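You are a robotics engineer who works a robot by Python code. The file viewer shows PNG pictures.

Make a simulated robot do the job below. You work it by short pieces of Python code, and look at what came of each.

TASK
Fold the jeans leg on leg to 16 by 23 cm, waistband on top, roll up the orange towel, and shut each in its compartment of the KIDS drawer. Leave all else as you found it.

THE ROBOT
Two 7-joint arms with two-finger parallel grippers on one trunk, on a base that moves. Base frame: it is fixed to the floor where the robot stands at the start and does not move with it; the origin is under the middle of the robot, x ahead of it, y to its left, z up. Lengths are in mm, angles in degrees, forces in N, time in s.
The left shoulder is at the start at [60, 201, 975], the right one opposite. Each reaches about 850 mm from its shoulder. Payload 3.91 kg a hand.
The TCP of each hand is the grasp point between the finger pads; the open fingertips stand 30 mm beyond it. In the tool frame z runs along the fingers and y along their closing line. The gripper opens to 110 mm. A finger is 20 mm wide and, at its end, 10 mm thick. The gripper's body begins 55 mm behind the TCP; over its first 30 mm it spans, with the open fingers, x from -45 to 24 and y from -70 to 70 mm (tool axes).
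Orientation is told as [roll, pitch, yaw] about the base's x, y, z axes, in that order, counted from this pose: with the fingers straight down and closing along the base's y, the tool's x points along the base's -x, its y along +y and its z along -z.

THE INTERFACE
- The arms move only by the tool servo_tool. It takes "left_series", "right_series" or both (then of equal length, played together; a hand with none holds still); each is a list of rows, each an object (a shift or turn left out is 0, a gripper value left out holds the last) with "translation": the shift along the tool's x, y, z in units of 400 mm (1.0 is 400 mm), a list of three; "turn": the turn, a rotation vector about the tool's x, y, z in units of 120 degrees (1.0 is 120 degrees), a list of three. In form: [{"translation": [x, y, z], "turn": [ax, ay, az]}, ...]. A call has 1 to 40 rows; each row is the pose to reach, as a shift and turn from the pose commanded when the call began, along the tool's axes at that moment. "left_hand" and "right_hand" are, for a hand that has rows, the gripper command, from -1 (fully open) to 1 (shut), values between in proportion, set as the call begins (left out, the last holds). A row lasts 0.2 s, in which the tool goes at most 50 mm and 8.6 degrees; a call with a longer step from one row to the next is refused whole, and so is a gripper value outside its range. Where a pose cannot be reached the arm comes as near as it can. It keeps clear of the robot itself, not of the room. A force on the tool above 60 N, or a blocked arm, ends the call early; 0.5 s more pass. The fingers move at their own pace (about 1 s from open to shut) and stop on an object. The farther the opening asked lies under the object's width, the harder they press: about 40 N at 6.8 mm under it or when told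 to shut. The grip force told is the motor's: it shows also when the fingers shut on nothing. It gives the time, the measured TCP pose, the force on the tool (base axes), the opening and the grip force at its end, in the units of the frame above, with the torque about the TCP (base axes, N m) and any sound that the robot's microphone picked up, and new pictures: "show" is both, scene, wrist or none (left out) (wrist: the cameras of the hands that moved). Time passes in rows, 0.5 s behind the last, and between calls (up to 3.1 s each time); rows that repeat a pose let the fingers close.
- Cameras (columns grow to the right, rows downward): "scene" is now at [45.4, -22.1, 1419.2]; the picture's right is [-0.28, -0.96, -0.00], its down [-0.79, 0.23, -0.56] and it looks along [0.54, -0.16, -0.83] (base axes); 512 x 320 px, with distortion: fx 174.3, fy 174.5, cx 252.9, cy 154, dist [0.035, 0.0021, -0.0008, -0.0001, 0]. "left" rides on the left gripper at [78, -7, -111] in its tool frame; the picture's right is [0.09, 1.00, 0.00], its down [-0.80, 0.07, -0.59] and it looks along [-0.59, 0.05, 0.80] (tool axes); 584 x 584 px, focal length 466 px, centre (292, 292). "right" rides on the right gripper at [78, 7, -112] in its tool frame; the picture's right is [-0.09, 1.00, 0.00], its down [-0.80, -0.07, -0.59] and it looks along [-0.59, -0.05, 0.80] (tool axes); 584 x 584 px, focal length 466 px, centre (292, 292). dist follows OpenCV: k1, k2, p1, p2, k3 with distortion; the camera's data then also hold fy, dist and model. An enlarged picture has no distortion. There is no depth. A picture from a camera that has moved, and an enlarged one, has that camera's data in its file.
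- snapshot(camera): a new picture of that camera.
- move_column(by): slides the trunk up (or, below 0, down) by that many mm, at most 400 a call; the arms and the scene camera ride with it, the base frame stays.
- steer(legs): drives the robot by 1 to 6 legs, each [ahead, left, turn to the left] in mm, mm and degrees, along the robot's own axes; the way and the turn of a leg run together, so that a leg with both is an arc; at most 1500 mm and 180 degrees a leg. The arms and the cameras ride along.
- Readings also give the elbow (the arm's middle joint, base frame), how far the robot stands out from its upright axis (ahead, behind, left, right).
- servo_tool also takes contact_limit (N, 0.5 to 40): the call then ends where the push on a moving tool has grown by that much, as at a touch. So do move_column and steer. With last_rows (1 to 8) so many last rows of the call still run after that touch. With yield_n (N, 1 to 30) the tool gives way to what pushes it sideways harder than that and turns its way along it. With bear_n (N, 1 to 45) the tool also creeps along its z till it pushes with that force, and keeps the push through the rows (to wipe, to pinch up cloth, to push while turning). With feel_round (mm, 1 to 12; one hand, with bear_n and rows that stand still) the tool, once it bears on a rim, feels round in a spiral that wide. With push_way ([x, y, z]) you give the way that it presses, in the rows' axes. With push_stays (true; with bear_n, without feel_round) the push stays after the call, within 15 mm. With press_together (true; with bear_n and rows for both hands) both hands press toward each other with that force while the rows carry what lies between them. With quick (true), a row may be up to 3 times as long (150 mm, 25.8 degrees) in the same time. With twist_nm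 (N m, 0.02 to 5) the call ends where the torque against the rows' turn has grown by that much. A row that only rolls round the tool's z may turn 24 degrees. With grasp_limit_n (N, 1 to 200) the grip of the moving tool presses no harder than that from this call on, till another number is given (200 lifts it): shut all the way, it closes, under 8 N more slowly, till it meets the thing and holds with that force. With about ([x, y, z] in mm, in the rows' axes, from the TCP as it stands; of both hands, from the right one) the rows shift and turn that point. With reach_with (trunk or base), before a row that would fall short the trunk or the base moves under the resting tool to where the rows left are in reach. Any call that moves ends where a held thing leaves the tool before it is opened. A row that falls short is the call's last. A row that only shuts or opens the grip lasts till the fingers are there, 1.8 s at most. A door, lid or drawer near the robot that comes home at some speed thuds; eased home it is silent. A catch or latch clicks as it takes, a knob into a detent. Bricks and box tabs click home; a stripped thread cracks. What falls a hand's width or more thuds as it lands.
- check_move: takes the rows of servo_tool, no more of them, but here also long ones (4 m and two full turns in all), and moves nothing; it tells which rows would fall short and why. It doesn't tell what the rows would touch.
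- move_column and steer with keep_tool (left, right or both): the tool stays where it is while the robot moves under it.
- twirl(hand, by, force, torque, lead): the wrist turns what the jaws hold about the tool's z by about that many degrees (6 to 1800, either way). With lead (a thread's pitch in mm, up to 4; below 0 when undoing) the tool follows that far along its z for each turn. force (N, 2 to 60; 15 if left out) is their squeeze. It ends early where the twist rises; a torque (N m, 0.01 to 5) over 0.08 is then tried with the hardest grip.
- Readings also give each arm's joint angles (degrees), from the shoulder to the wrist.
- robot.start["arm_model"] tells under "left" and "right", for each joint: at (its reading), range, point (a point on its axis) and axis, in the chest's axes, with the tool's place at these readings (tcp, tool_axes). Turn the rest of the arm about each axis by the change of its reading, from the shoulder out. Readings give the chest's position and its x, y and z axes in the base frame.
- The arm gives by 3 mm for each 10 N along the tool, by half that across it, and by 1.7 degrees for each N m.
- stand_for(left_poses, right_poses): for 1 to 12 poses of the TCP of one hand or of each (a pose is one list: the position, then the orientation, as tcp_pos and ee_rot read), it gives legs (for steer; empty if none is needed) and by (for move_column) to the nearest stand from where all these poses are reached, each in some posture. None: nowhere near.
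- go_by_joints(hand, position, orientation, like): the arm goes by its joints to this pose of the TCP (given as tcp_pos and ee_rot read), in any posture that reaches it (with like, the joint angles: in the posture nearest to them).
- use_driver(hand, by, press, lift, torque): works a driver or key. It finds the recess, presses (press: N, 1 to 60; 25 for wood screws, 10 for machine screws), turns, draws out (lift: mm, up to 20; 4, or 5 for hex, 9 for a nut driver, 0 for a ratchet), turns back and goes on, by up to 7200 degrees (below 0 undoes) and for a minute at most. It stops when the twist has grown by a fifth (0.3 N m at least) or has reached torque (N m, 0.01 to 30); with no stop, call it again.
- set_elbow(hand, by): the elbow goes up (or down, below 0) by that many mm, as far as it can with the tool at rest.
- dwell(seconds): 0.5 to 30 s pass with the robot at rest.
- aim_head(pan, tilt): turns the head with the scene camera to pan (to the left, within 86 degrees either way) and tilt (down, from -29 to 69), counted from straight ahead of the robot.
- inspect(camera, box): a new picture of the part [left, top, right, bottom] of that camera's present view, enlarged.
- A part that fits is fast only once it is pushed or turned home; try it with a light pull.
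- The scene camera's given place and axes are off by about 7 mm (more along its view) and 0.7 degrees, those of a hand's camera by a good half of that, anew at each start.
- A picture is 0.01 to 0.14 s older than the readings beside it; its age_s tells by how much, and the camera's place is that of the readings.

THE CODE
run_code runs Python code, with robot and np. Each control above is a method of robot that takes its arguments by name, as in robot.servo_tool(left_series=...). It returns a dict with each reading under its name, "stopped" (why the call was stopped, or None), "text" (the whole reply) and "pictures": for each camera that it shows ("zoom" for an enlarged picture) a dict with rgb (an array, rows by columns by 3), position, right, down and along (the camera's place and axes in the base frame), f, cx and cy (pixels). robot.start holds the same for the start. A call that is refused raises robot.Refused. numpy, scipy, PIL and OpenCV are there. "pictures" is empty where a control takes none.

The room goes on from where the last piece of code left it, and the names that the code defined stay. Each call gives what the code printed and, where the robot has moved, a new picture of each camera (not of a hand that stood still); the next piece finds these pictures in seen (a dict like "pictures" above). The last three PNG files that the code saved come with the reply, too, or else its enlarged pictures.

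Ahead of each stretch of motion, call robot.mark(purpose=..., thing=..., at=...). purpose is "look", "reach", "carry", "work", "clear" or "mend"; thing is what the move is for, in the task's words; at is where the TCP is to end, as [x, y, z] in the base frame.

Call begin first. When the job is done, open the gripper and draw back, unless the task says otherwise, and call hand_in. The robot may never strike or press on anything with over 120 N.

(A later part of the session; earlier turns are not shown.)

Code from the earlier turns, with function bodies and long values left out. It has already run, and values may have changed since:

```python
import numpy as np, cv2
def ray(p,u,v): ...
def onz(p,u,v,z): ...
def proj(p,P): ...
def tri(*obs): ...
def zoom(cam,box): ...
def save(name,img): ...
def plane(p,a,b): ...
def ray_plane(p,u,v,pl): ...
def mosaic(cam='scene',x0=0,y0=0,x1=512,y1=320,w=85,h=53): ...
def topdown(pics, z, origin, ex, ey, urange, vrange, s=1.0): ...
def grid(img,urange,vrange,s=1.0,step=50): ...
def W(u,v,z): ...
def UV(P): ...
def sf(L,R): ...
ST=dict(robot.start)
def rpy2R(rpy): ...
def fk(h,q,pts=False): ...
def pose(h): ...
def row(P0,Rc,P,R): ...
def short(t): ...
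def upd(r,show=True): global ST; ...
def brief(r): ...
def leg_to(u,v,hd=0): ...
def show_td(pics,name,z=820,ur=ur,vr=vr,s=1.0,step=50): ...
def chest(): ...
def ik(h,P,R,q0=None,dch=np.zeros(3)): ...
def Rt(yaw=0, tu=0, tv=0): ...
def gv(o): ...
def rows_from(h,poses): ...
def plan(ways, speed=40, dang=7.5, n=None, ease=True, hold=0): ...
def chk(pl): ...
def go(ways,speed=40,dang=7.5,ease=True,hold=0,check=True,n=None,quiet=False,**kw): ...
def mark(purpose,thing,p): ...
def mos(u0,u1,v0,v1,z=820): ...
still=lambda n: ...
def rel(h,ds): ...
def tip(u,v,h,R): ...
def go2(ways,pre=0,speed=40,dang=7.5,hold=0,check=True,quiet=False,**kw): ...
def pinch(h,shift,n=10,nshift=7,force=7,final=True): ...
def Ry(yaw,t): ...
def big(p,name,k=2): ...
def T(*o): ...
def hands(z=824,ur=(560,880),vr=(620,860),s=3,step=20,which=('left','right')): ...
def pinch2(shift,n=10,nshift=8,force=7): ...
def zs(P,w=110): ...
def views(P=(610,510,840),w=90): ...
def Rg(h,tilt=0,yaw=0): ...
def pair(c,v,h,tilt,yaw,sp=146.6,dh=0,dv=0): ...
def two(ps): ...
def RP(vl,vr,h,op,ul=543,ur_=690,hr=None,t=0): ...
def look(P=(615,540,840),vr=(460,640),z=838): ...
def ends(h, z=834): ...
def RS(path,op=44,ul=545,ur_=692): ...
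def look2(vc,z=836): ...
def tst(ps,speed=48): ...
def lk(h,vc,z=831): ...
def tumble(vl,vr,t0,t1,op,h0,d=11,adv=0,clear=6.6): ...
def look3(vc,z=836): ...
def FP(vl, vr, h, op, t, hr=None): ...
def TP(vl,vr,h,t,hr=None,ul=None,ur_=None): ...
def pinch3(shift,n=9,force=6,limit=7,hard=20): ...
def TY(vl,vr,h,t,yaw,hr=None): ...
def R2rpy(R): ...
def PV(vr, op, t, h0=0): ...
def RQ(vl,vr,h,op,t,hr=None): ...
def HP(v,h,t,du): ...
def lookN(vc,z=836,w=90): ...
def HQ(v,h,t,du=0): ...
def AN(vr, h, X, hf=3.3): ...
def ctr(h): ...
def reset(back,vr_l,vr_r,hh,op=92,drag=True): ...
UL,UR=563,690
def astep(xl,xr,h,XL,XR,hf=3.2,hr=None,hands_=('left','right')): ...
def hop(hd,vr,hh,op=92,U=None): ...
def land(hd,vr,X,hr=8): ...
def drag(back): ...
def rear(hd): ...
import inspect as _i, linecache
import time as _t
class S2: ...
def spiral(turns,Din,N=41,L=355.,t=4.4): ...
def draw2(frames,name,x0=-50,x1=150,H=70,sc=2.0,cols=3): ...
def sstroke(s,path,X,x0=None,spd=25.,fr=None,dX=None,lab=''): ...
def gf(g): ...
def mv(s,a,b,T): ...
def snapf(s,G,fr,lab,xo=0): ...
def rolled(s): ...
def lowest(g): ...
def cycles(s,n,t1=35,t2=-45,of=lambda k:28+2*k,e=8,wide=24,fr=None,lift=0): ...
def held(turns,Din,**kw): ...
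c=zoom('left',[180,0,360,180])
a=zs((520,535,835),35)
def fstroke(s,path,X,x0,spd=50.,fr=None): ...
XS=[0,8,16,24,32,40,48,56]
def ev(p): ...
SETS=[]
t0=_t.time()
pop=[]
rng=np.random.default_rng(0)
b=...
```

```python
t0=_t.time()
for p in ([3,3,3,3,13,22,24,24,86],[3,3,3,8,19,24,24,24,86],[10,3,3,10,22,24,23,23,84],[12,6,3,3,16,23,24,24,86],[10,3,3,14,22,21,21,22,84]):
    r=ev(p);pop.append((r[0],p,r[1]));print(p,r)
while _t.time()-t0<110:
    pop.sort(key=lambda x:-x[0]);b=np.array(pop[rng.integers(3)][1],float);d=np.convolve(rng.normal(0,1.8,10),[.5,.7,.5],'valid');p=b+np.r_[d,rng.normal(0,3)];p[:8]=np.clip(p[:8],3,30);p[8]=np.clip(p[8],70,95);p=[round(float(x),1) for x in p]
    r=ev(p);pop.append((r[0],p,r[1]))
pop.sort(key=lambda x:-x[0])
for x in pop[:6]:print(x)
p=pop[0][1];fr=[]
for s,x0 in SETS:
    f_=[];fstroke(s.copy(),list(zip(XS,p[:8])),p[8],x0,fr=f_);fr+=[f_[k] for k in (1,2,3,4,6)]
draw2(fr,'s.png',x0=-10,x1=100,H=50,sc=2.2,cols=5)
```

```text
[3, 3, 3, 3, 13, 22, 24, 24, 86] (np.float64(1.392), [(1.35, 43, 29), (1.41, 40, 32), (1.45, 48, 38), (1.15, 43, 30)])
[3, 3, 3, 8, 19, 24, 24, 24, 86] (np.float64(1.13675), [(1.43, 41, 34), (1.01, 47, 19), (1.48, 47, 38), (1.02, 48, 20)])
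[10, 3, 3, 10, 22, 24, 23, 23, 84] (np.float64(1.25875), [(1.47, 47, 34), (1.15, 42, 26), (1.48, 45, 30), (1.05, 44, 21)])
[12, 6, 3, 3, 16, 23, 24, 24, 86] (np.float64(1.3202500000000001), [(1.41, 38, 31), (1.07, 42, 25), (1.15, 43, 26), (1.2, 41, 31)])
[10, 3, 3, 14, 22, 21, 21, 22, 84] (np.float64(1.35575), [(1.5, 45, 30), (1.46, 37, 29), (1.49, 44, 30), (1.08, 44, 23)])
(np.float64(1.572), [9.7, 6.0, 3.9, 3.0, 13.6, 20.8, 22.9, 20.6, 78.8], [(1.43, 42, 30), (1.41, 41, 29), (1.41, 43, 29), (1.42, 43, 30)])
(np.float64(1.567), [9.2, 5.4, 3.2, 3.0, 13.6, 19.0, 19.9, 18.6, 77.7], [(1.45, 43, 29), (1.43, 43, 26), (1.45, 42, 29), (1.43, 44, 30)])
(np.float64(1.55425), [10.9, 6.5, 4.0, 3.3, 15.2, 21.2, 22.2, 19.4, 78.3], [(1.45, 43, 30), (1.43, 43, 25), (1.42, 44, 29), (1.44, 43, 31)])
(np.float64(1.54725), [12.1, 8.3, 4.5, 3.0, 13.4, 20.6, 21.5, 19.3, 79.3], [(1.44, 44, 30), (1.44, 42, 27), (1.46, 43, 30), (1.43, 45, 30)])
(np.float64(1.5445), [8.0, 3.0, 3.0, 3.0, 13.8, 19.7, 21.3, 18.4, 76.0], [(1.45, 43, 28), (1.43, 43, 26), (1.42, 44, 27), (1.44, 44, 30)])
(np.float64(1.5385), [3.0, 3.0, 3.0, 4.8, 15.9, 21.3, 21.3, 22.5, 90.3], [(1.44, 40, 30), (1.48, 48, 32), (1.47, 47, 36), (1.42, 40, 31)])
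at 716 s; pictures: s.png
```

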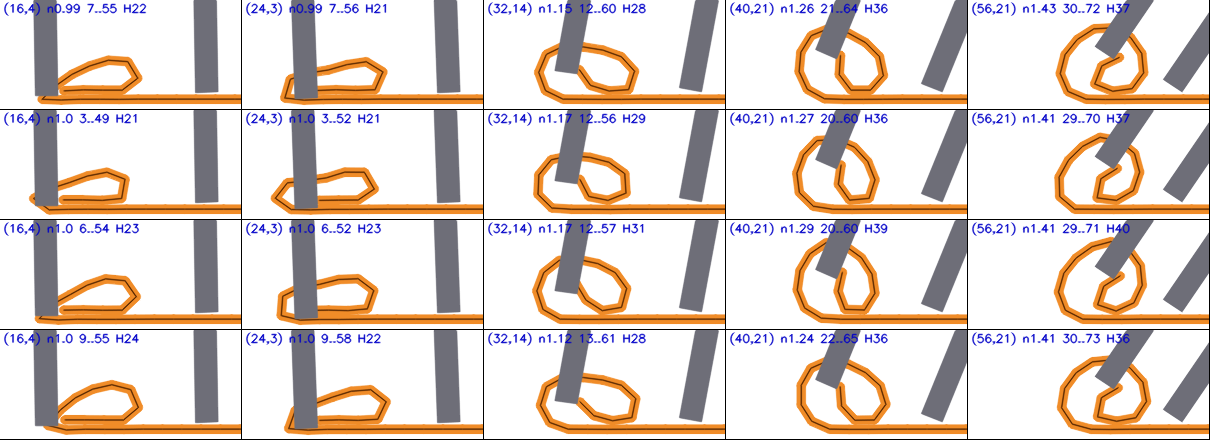

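```python
src=_i.getsource(S2) if False else ''.join(linecache.cache[[k for k in linecache.cache if k.startswith('code') and 'class S2' in ''.join(linecache.cache[k][2])][0]][2])
src=src[:src.index('def spiral')]
src=src.replace("cl=np.c_[np.clip(q[:,0],1,9),np.clip(q[:,1],1,85)]","cl=np.c_[np.clip(q[:,0],2,8),np.clip(q[:,1],2,85)]").replace("s.t/2+1-dd","s.t/2+2-dd").replace("fn=np.maximum(s.kf*pen-0.1*","fn=np.maximum(s.kf*pen+500*np.maximum(pen-1.2,0)-0.1*").replace("-s.mf*fn/s.kf,s.mf*fn/s.kf","-s.mf*fn/100,s.mf*fn/100").replace("-s.kf*sp[:,None]*tn","-100*sp[:,None]*tn").replace("150*pen-0.2*","150*pen+400*np.maximum(pen-1.5,0)-0.2*")
exec(src)
SETS=[]
for B,mf,mc,Din,n in ((3500,1.0,0.7,21,1.15),(2800,0.7,0.5,20,1.15),(4500,0.8,0.9,21.5,1.15),(3500,0.6,0.4,20.5,1.15)):
    s=S2(spiral(n,Din),B=B,mf=mf,mc=mc,kf=35);s.rest(1.5);i=s.info();x0=i['rear']-1;SETS.append((s,x0))
t0=_t.time();pop=[]
for p in ([3,9,13,16,19,21,22,22,90],[3,5,7,11,17,21,23,23,90],[3,3,3,3,13,22,24,24,86],[3,3,3,8,19,24,24,24,86],[10,3,3,10,22,24,23,23,84],[3,3,5,10,17,23,26,26,84],[3,3,7,14,20,22,22,21,76],[10,3,3,14,22,21,21,22,84]):
    r=ev(p);pop.append((r[0],p,r[1]));print(p,r)
while _t.time()-t0<140:
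    pop.sort(key=lambda x:-x[0]);b=np.array(pop[rng.integers(3)][1],float);d=np.convolve(rng.normal(0,1.8,10),[.5,.7,.5],'valid');p=b+np.r_[d,rng.normal(0,3)];p[:8]=np.clip(p[:8],3,30);p[8]=np.clip(p[8],70,95);p=[round(float(x),1) for x in p]
    r=ev(p);pop.append((r[0],p,r[1]))
pop.sort(key=lambda x:-x[0])
for x in pop[:6]:print(x)
p=pop[0][1];fr=[]
for s,x0 in SETS:
    f_=[];fstroke(s.copy(),list(zip(XS,p[:8])),p[8],x0,fr=f_);fr+=[f_[k] for k in (1,2,3,4,6)]
draw2(fr,'s.png',x0=-10,x1=100,H=50,sc=2.2,cols=5)
```

```text
[3, 9, 13, 16, 19, 21, 22, 22, 90] (np.float64(1.1255), [(1.48, 47, 34), (1.0, 46, 12), (1.48, 48, 34), (1.03, 46, 18)])
[3, 5, 7, 11, 17, 21, 23, 23, 90] (np.float64(0.9884999999999999), [(1.02, 51, 22), (1.02, 46, 17), (1.44, 50, 36), (1.03, 48, 19)])
[3, 3, 3, 3, 13, 22, 24, 24, 86] (np.float64(0.9855), [(1.46, 49, 35), (1.0, 53, 25), (1.42, 50, 39), (1.02, 52, 27)])
[3, 3, 3, 8, 19, 24, 24, 24, 86] (np.float64(0.97275), [(1.02, 52, 24), (1.0, 51, 22), (1.45, 46, 42), (1.01, 48, 19)])
[10, 3, 3, 10, 22, 24, 23, 23, 84] (np.float64(0.9105000000000001), [(1.02, 51, 22), (1.02, 42, 8), (1.01, 49, 16), (1.0, 51, 20)])
[3, 3, 5, 10, 17, 23, 26, 26, 84] (np.float64(1.019), [(1.01, 47, 15), (1.01, 49, 20), (1.45, 47, 39), (1.0, 48, 19)])
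[3, 3, 7, 14, 20, 22, 22, 21, 76] (np.float64(1.07475), [(1.47, 47, 36), (1.03, 47, 19), (1.47, 46, 37), (1.03, 51, 20)])
[10, 3, 3, 14, 22, 21, 21, 22, 84] (np.float64(0.9359999999999999), [(1.04, 49, 18), (1.01, 42, 8), (1.04, 48, 16), (1.01, 51, 22)])
(np.float64(1.23075), [3.0, 3.0, 11.3, 19.0, 19.5, 16.7, 21.2, 28.9, 91.5], [(1.43, 42, 34), (1.42, 43, 32), (1.47, 43, 38), (1.01, 46, 12)])
(np.float64(1.1885000000000001), [3.0, 4.4, 11.3, 19.8, 20.8, 18.3, 21.1, 27.8, 82.6], [(1.45, 43, 34), (1.01, 44, 11), (1.47, 44, 37), (1.0, 44, 11)])
(np.float64(1.18075), [3.1, 5.3, 11.8, 19.6, 20.7, 17.9, 22.5, 30.0, 79.6], [(1.39, 42, 31), (1.0, 44, 11), (1.45, 43, 37), (1.0, 44, 10)])
(np.float64(1.15775), [3.5, 5.0, 12.2, 18.6, 17.8, 15.1, 19.8, 28.1, 84.4], [(1.44, 43, 35), (1.0, 45, 11), (1.46, 44, 37), (1.01, 46, 14)])
(np.float64(1.155), [4.5, 3.7, 8.8, 17.7, 18.2, 15.2, 18.4, 28.6, 79.2], [(1.43, 43, 34), (1.0, 46, 12), (1.46, 43, 38), (1.02, 45, 18)])
(np.float64(1.152), [3.3, 3.8, 10.1, 18.6, 19.8, 16.6, 18.9, 26.2, 83.5], [(1.46, 44, 35), (1.0, 45, 11), (1.47, 45, 38), (1.01, 46, 13)])
at 716 s; pictures: s.png
```

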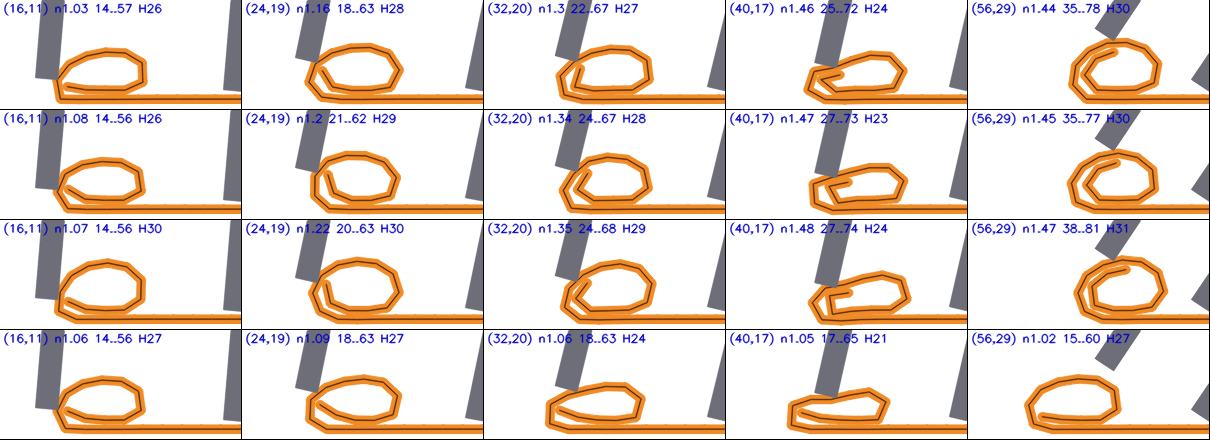

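```python
hop('right',506,34,op=88)
print(rear('right'))
lk('right',540,833)
b=zoom('right',[230,0,430,200]);save('b.png',b['rgb'])
```

```text
rows 3 every row is in reach
[506.3  36.7 594.4  31.4]
at 718 s; pictures: scene, right, td2.png, a.png, b.png
```

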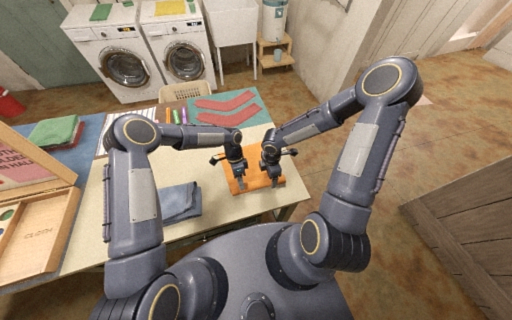

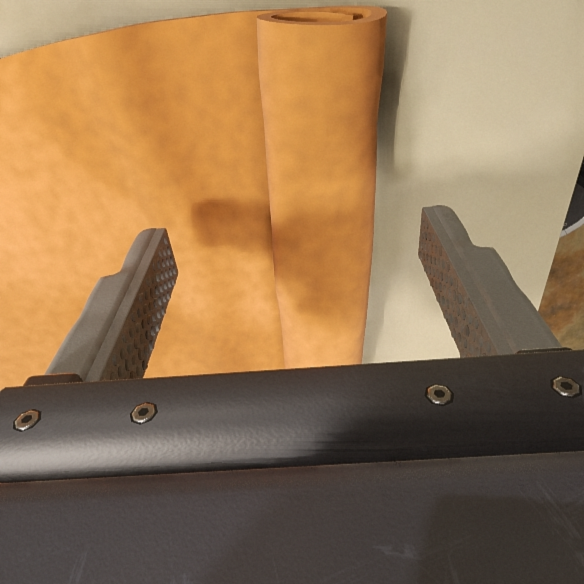

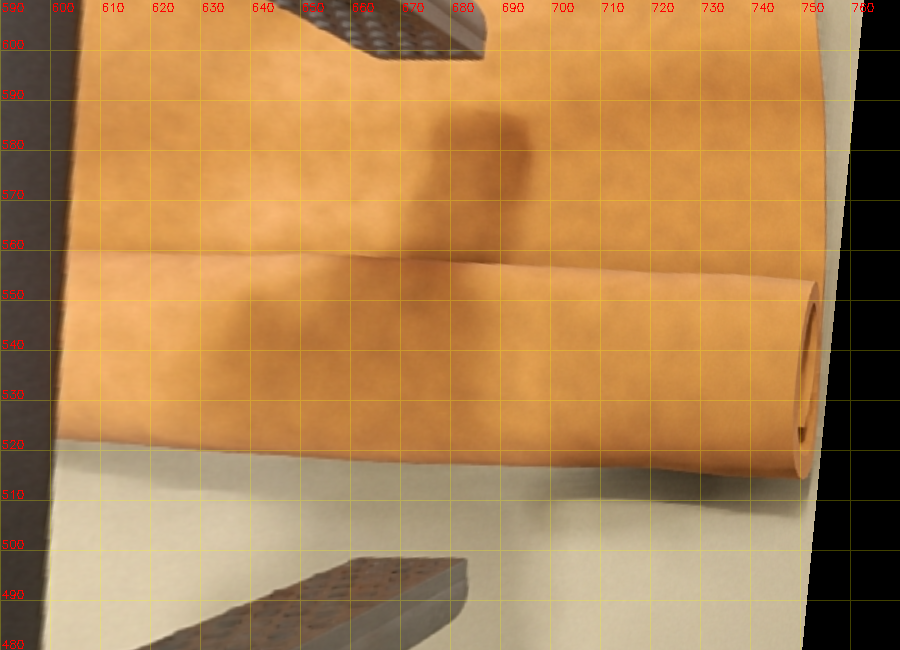

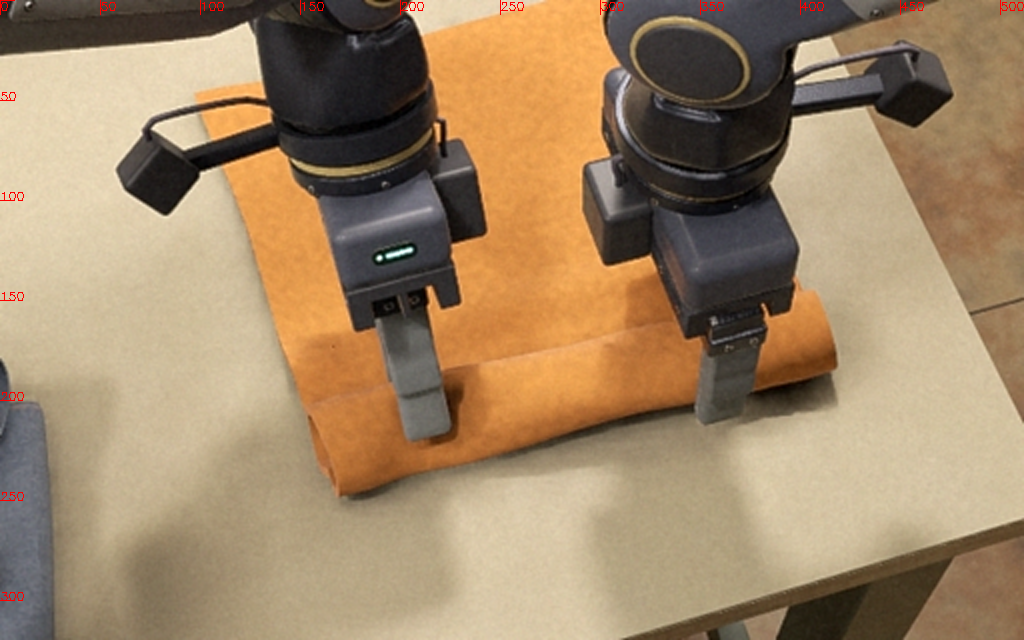

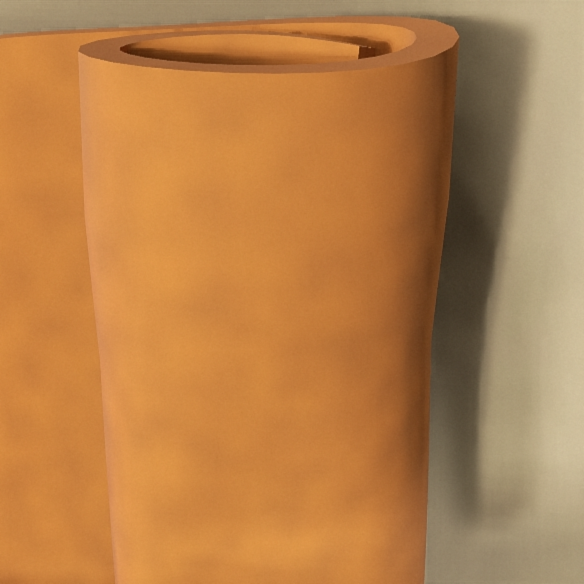

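```python
XR=598
land('right',514,XR,hr=3.5)
print(rear('right'),ST['right_wrist_force'])
mark('work','orange towel',(UR,562,856))
astep(0,521,5,0,XR,hands_=('right',))
astep(0,527,11,0,XR,hands_=('right',))
print(rear('right'))
hop('left',508,35,op=88)
lk('left',540,833)
c=zoom('left',[150,10,350,210]);b=zoom('right',[230,0,430,200]);save('b.png',np.hstack([c['rgb'],b['rgb']]))
```

```text
[514.1   4.1 598.2   3.5] [-0.9, -0.9, 4.0]
[(33, 8.5, -28), (77, 3.9, -1)] None
[(33, 8.7, -28), (70, 4.8, -6)] None
[528.7  11.2 598.3   4. ]
rows 3 every row is in reach
at 723 s; pictures: scene, right, left, td2.png, a.png, b.png
```

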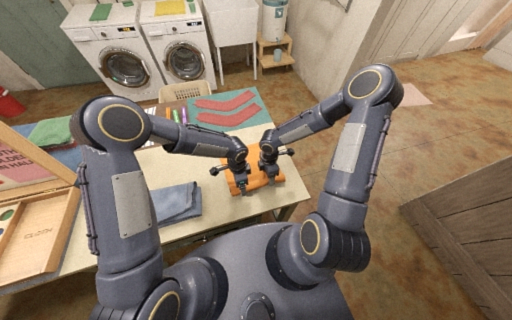

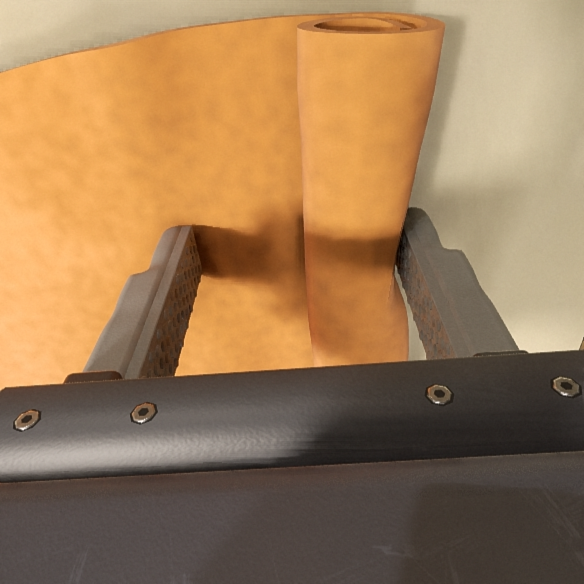

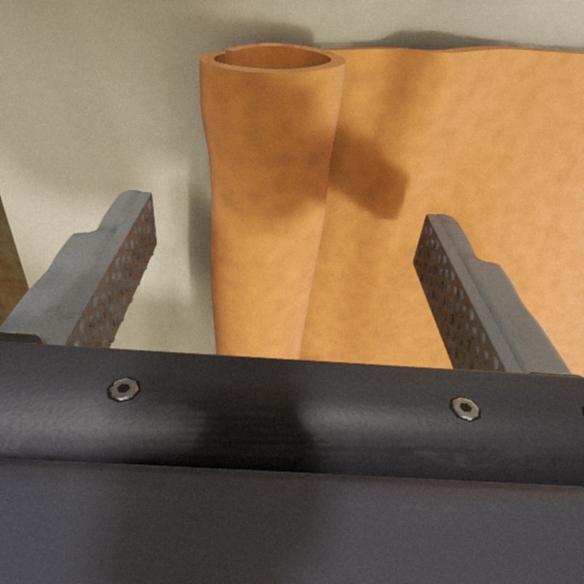

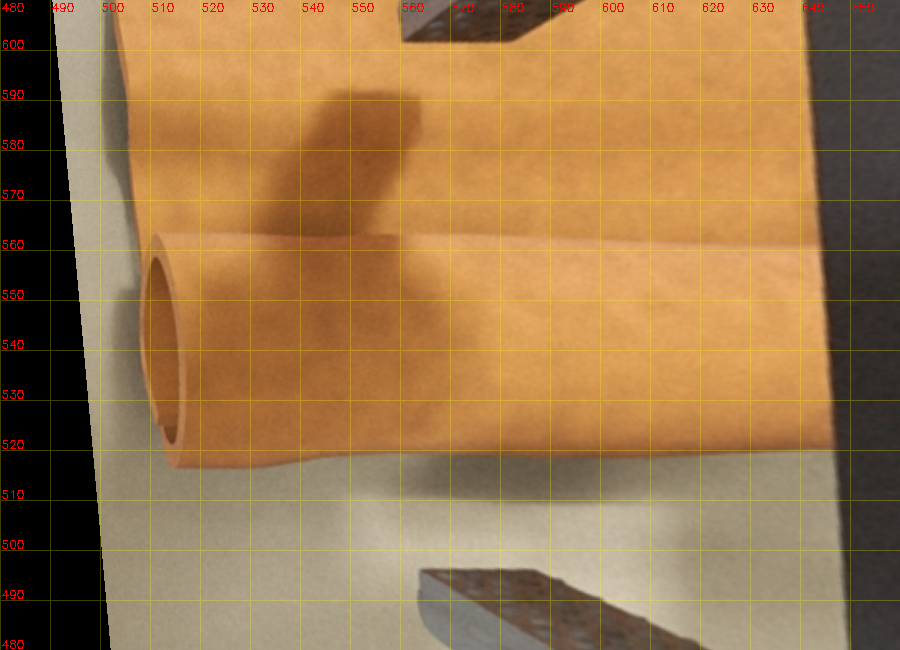

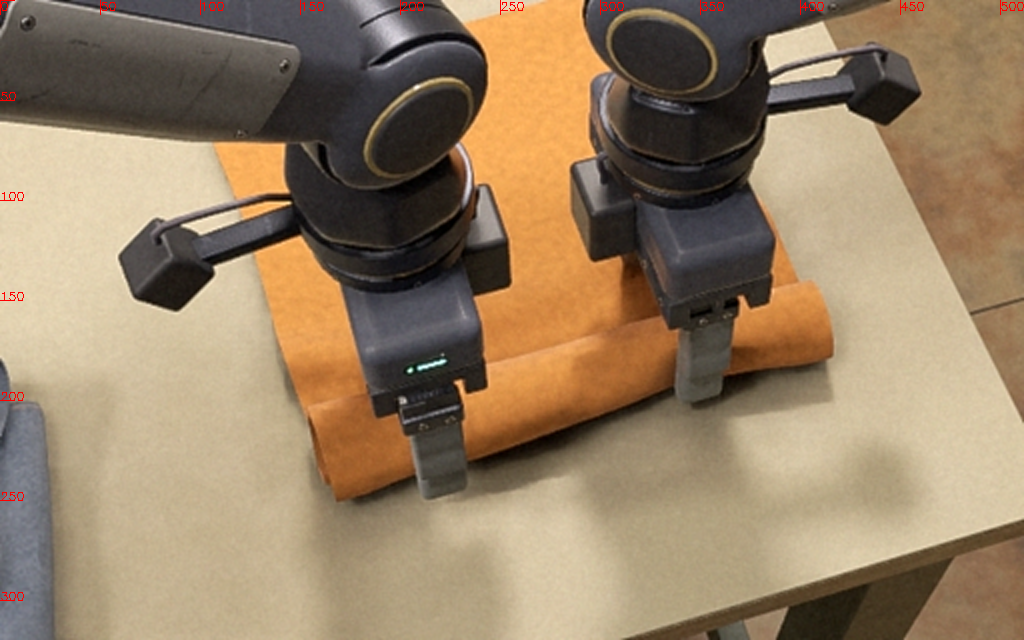

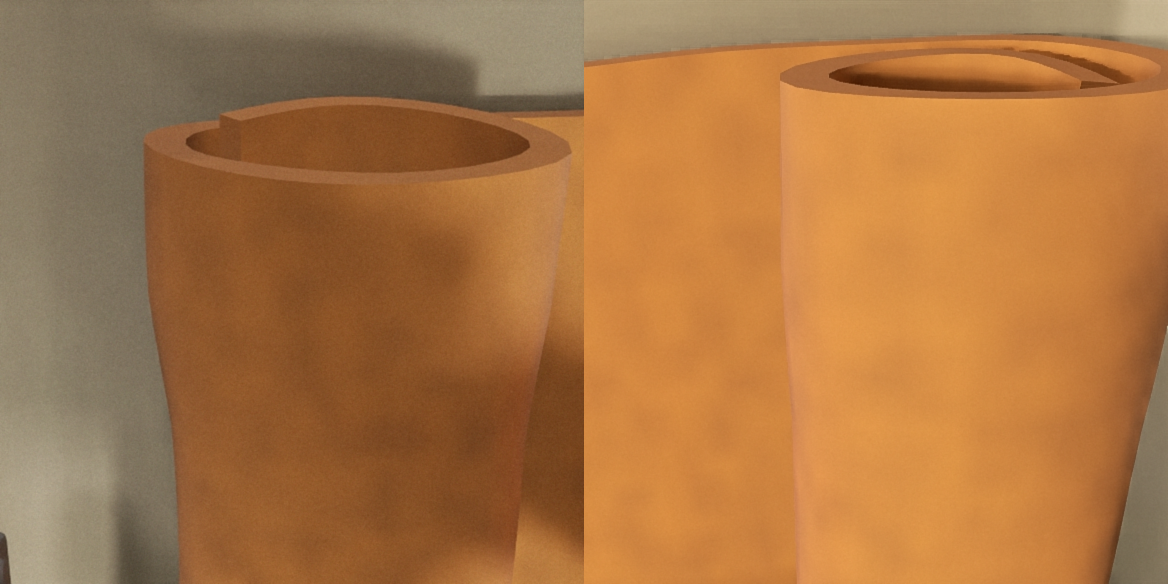

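```python
XL=599
land('left',516,XL,hr=3.5)
print(rear('left'),ST['left_wrist_force'])
mark('work','orange towel',(UL,575,862))
astep(523,0,5,XL,0,hands_=('left',))
astep(529,0,11,XL,0,hands_=('left',))
astep(535,535,17,XL,XR)
astep(542,542,21,XL,XR)
print(rear('left'),rear('right'))
a,c,b=look3(555,834)
```

```text
[516.9   3.8 600.1   3.6] [-0.7, 0.5, 3.5]
[(76, 4.6, -2), (70, 4.7, -6)] None
[(68, 5.7, -6), (70, 4.4, -6)] None
[(64, 4.3, -11), (62, 5.8, -11)] None
[(57, 4.3, -16), (57, 6.2, -16)] None
[542.9  21.  597.8   5.6] [543.   21.1 597.9   5.6]
at 728 s; pictures: scene, right, left, a.png, b.png, td2.png
```

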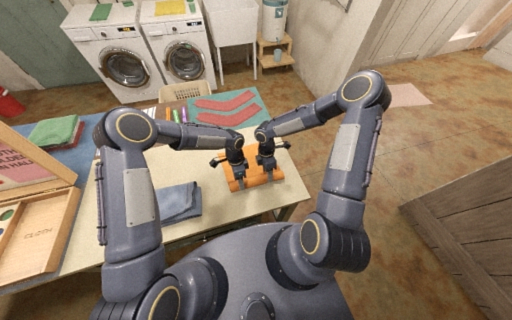

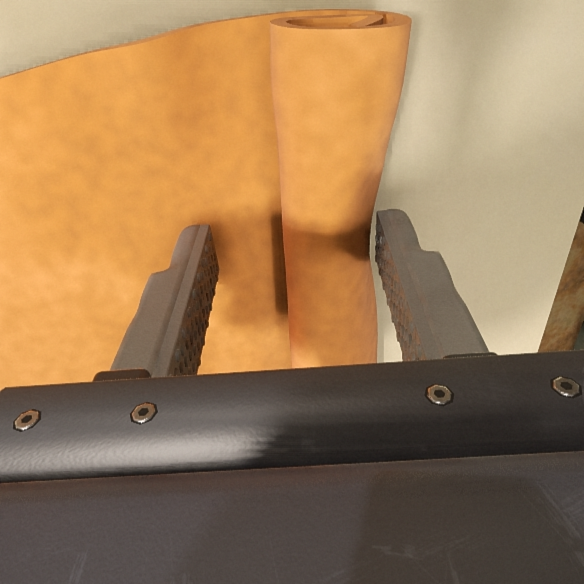

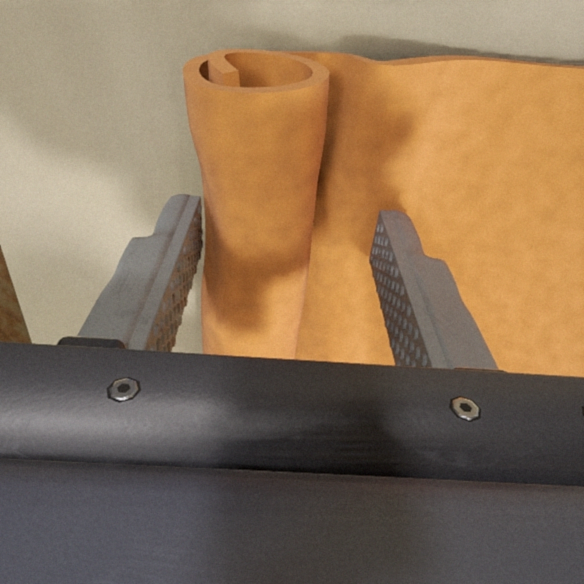

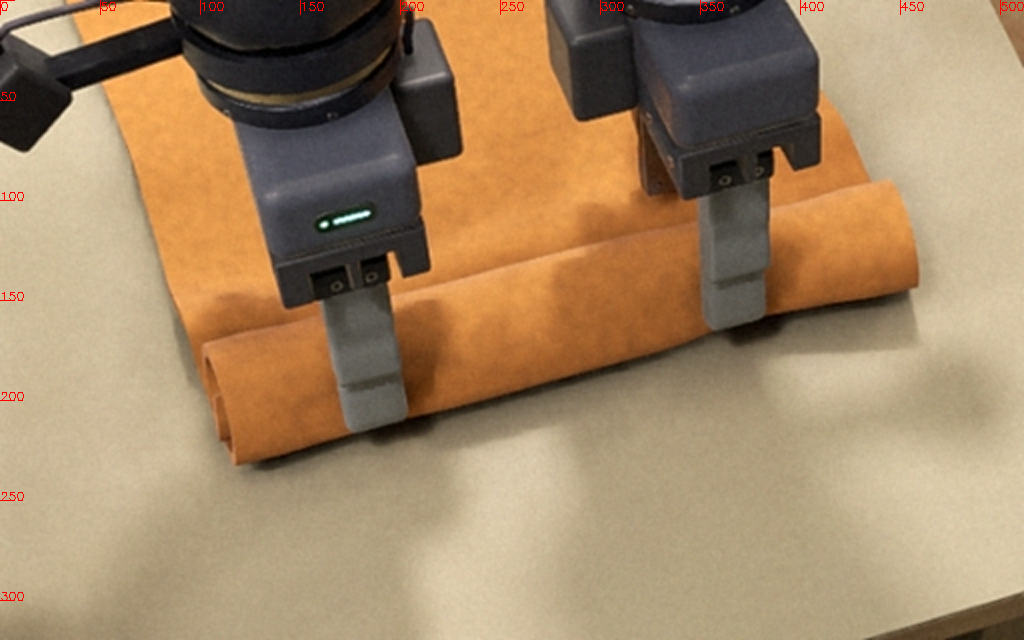

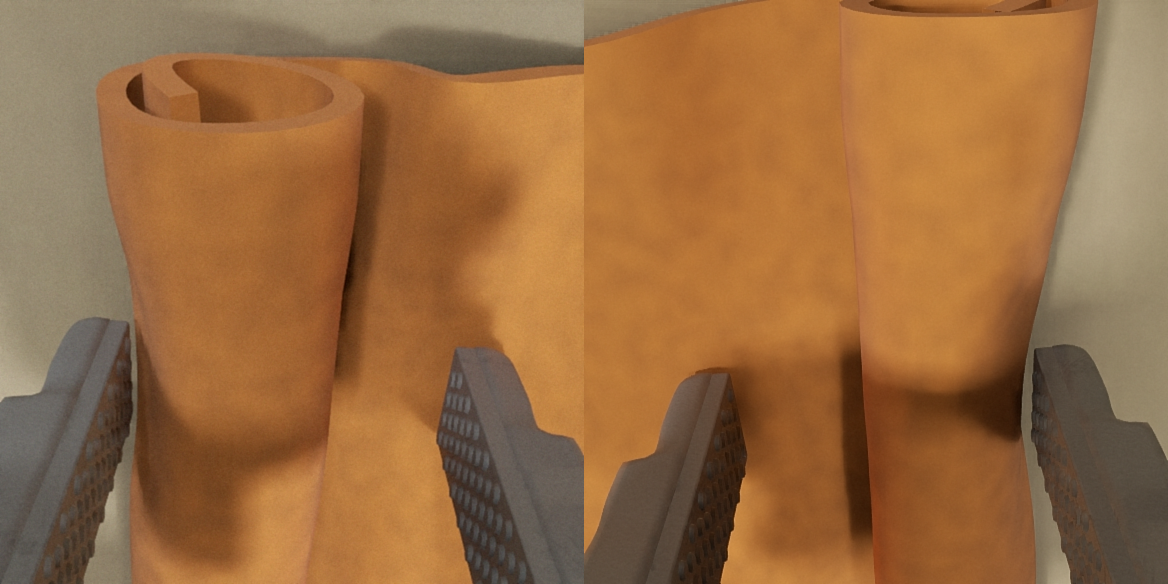

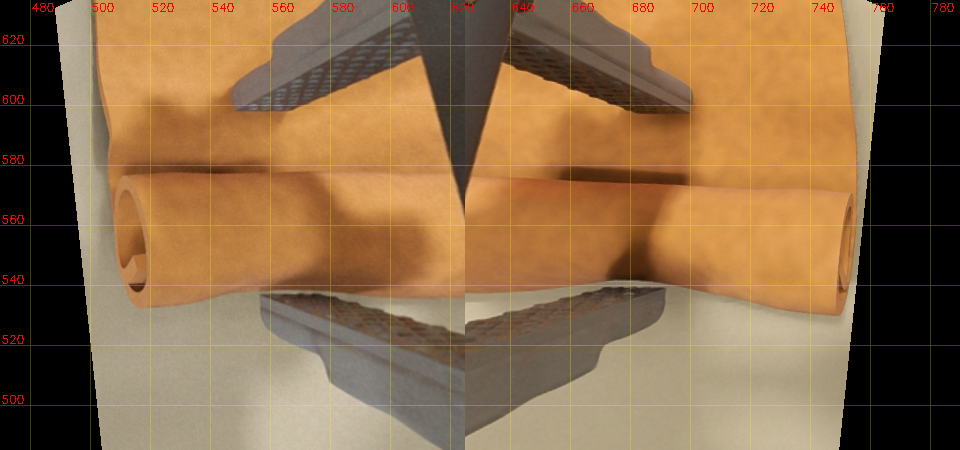

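```python
for x,h in ((551,23),(560,24),(567,24)):
    astep(x,x,h,XL,XR,hr=h-0.5)
print(rear('left'),rear('right'))
a,c,b=look3(565,835)
```

```text
[(49, 6.3, -20), (47, 6.7, -20)] None
[(42, 7.1, -24), (39, 7.2, -24)] None
[(36, 7.8, -28), (34, 6.7, -28)] None
[566.4  24.5 598.1   7.3] [567.8  23.2 597.5   7.5]
at 730 s; pictures: scene, right, left, a.png, b.png, td2.png
```

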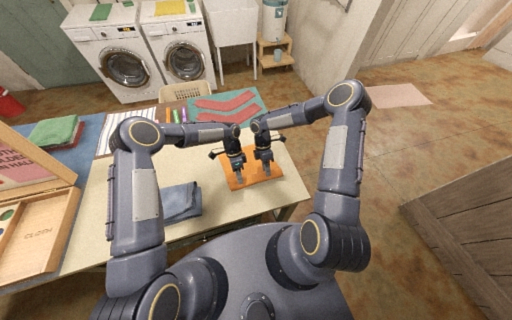

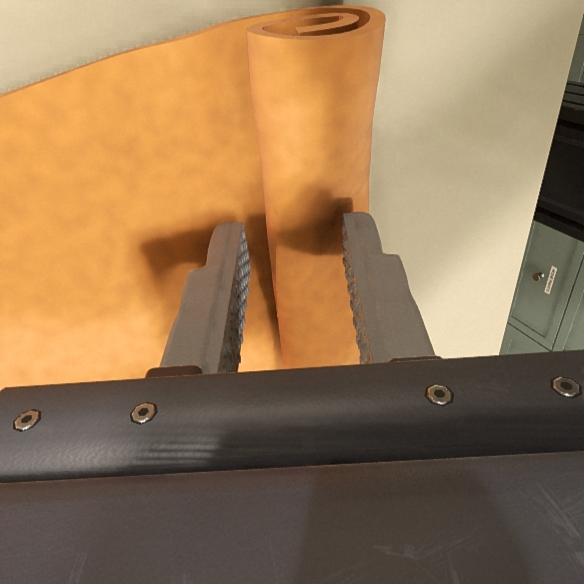

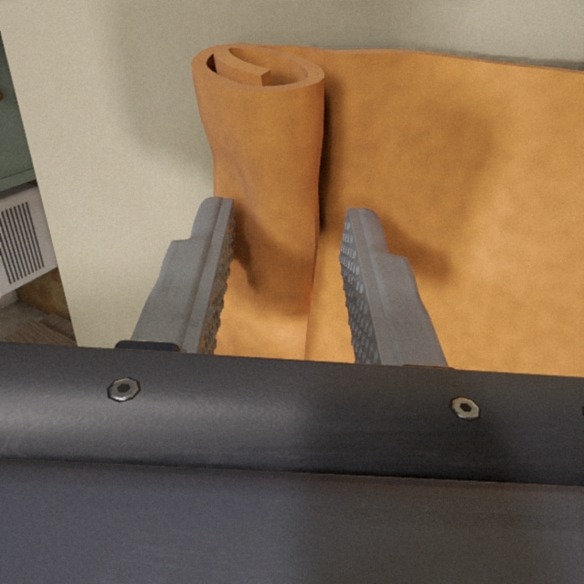

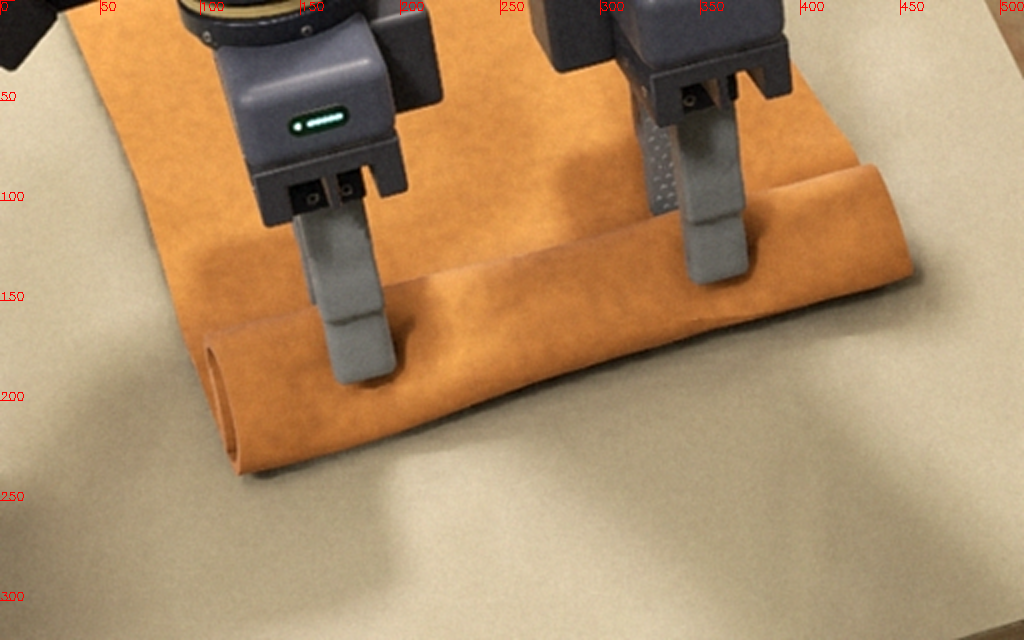

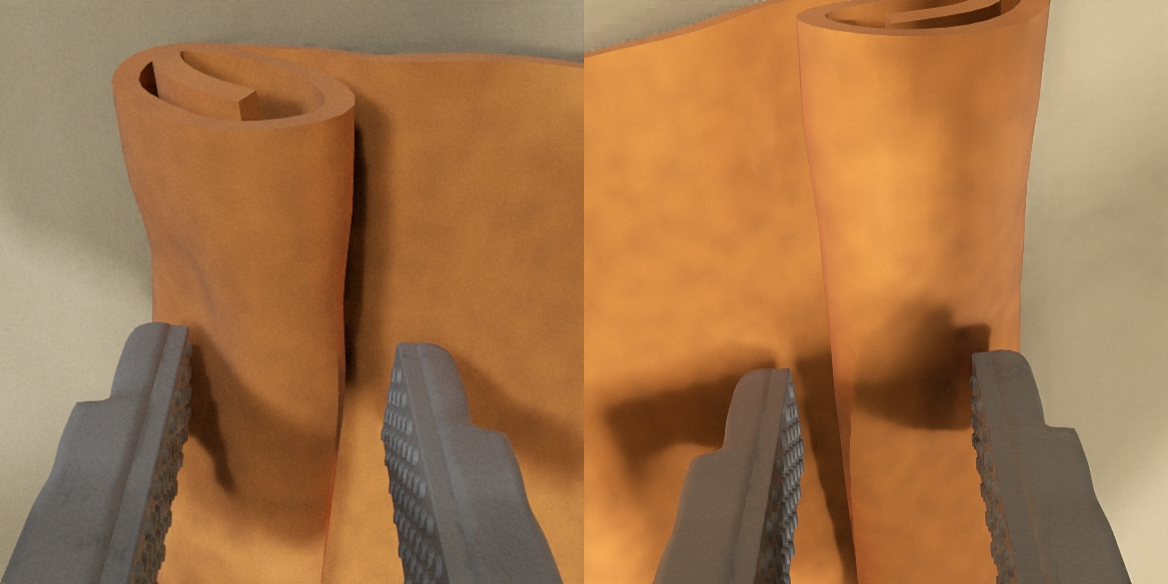

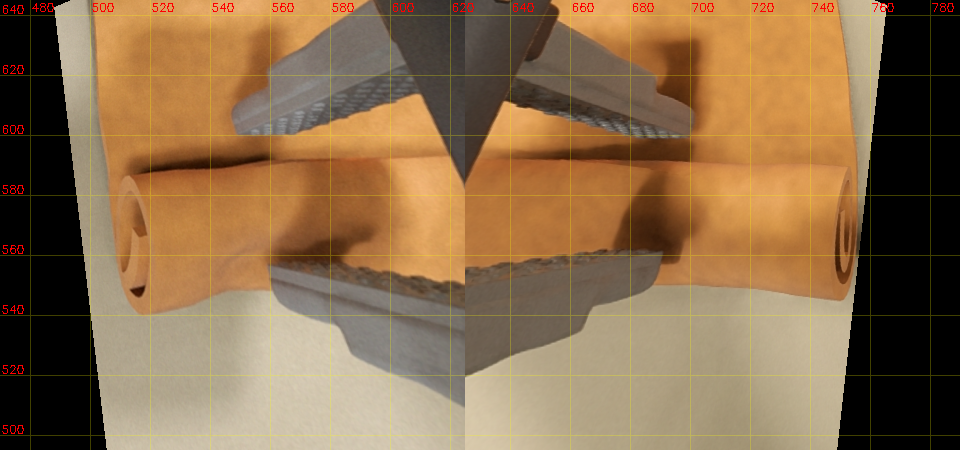

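```python
for v,t in ((660,-28),(690,-28),(720,-28),(750,-25),(750,-15)):
    print(v,t,end=' ');chk(plan(two([(tip(UL,v,16,Rg('left',t)),tip(UR,v,16,Rg('right',t)))]),60,8))
hop('right',538,38,op=92)
print(rear('right'))
lk('right',575,835)
```

```text
660 -28 rows 3 every row is in reach
690 -28 rows 4 every row is in reach
720 -28 rows 4 every row is in reach
750 -25 rows 5 left hand would fall short: row 5 (row 5: joint 4 at its end (1 is at the shoulder); short by 7.0 mm and 0.0 degrees; no clear posture reaches the last pose from here; it does with the base 100.0 mm ahead and 0.0 to the left; it does with the tool turned by [9.0, -28.0, 0.0] degrees about the base axes; with reach_with the robot looks for a place from which the rows are in reach)
750 -15 rows 5 every row is in reach
rows 3 every row is in reach
[538.8  40.  630.6  34.7]
at 732 s; pictures: scene, right, td2.png, a.png
```

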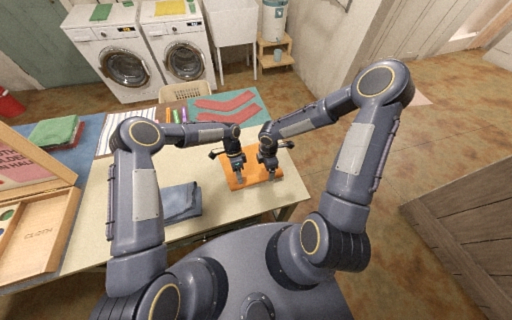

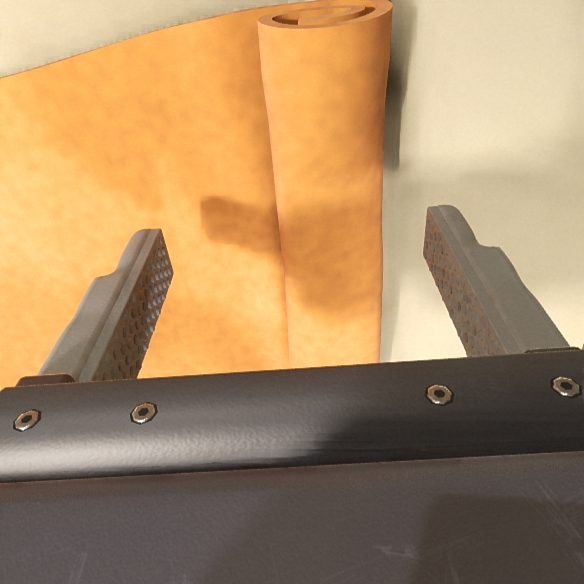

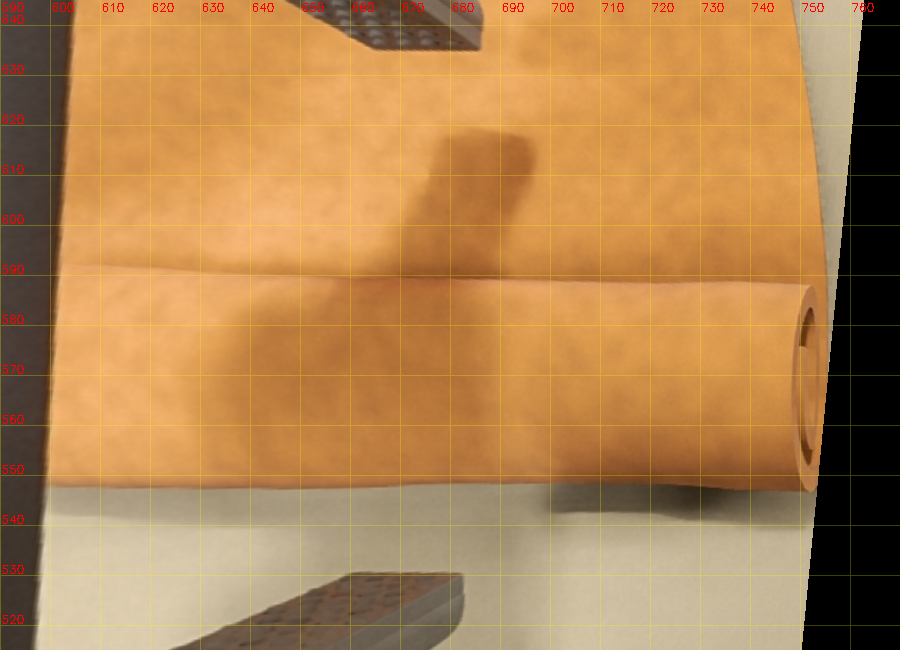

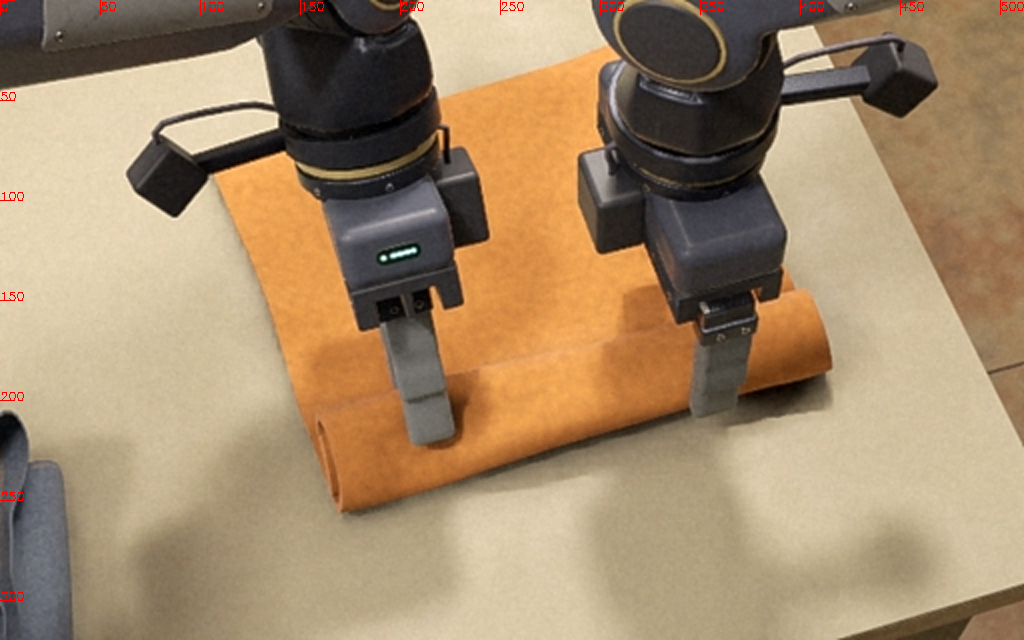

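```python
XR=630
land('right',545,XR,hr=4)
print(rear('right'),ST['right_wrist_force'])
mark('work','orange towel',(UR,592,856))
astep(0,552,8,0,XR,hands_=('right',))
print(rear('right'))
hop('left',536,39,op=92)
lk('left',575,835)
```

```text
[544.8   5.8 629.5   3.8] [-0.4, -0.2, 2.3]
[(36, 8.4, -29), (75, 4.1, -3)] None
[554.2   7.9 628.9   3.6]
rows 3 every row is in reach
at 736 s; pictures: scene, right, left, td2.png, a.png
```

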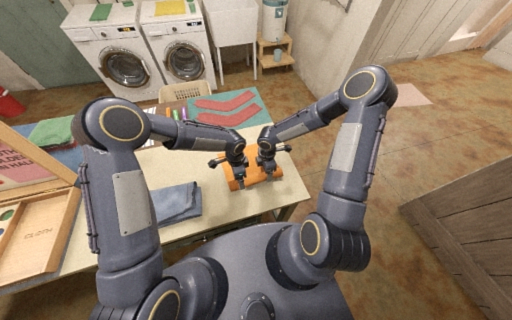

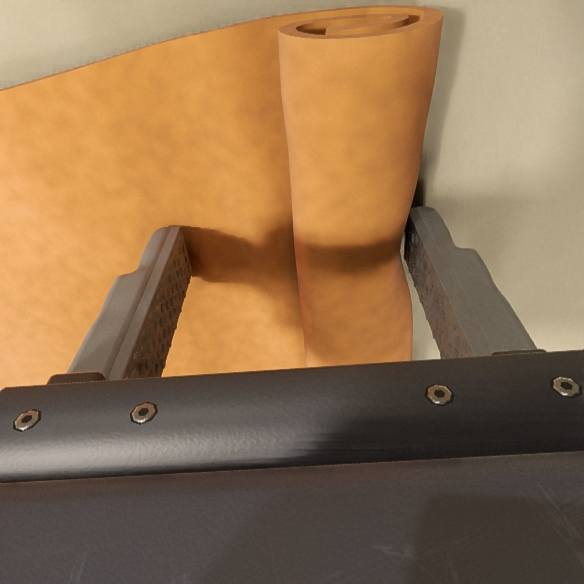

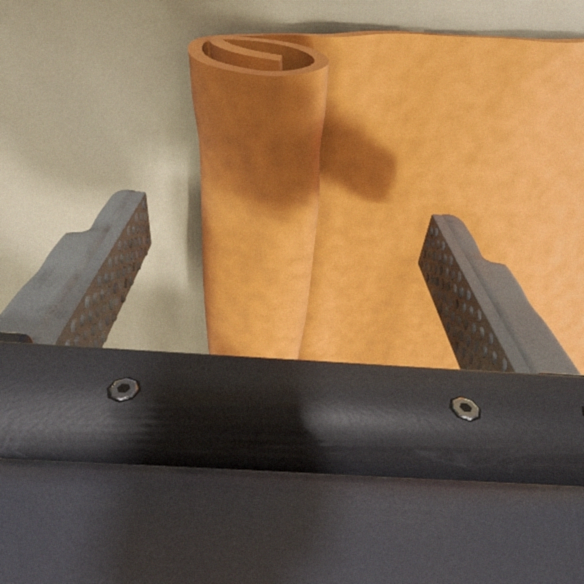

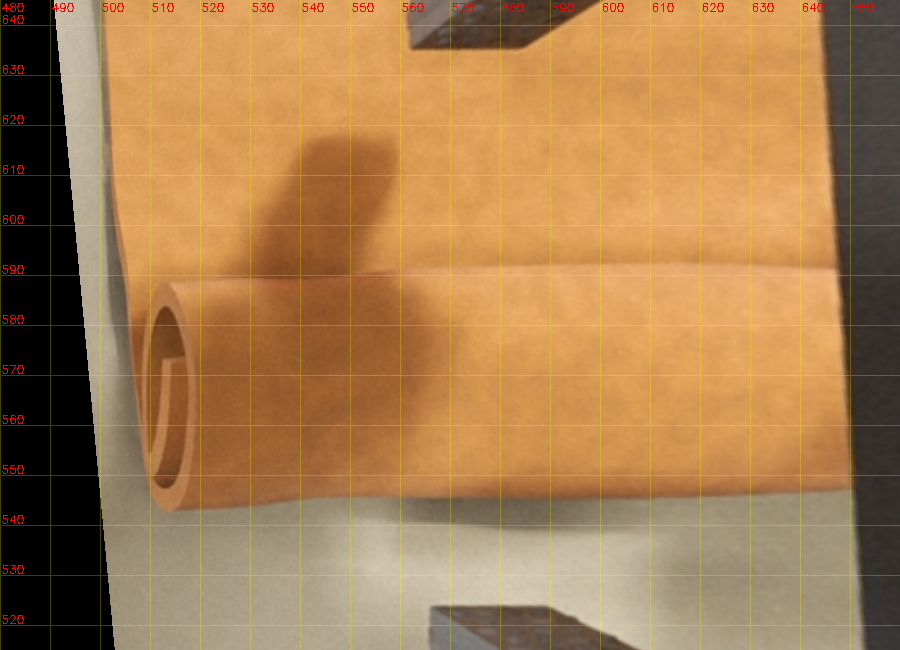

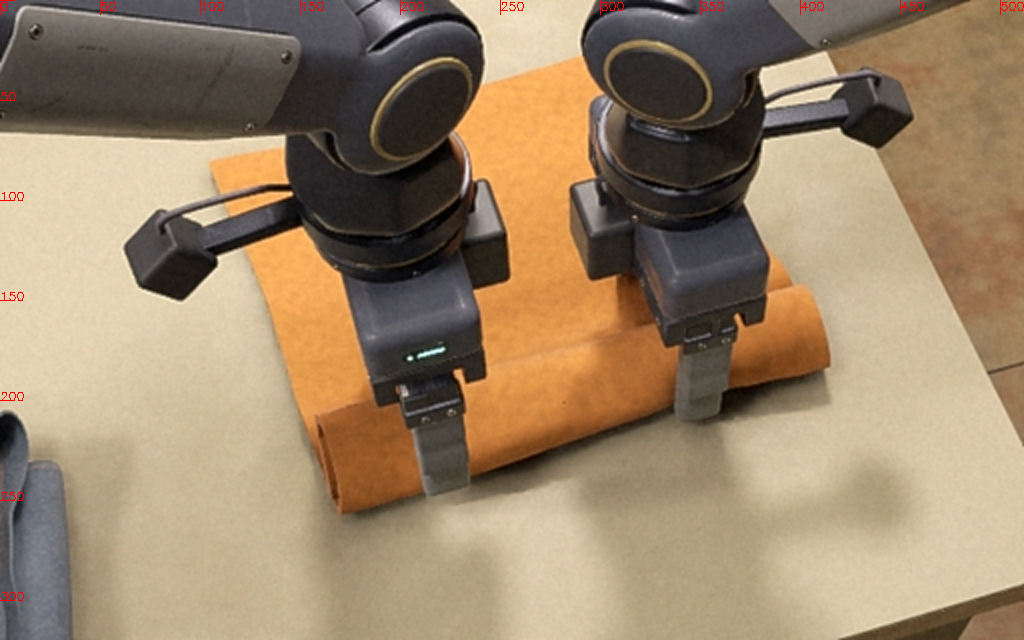

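```python
XL=630
land('left',542.5,XL,hr=4)
mark('work','orange towel',(UL,610,865))
astep(552,0,8,XL,0,hands_=('left',))
for x,h in ((560,15),(568,21),(577,24)):
    astep(x,x+1,h,XL,XR)
print(rear('left'),rear('right'))
a,c,b=look3(590,835)
```

```text
[(78, 2.9, -3), (78, 4.5, -3)] None
[(71, 4.9, -9), (68, 4.9, -9)] None
[(64, 5.3, -15), (63, 3.6, -15)] None
[(55, 8.6, -19), (54, 9.3, -20)] None
[577.   24.2 629.3   6. ] [578.6  24.6 629.8   6. ]
at 742 s; pictures: scene, right, left, a.png, b.png, td2.png
```

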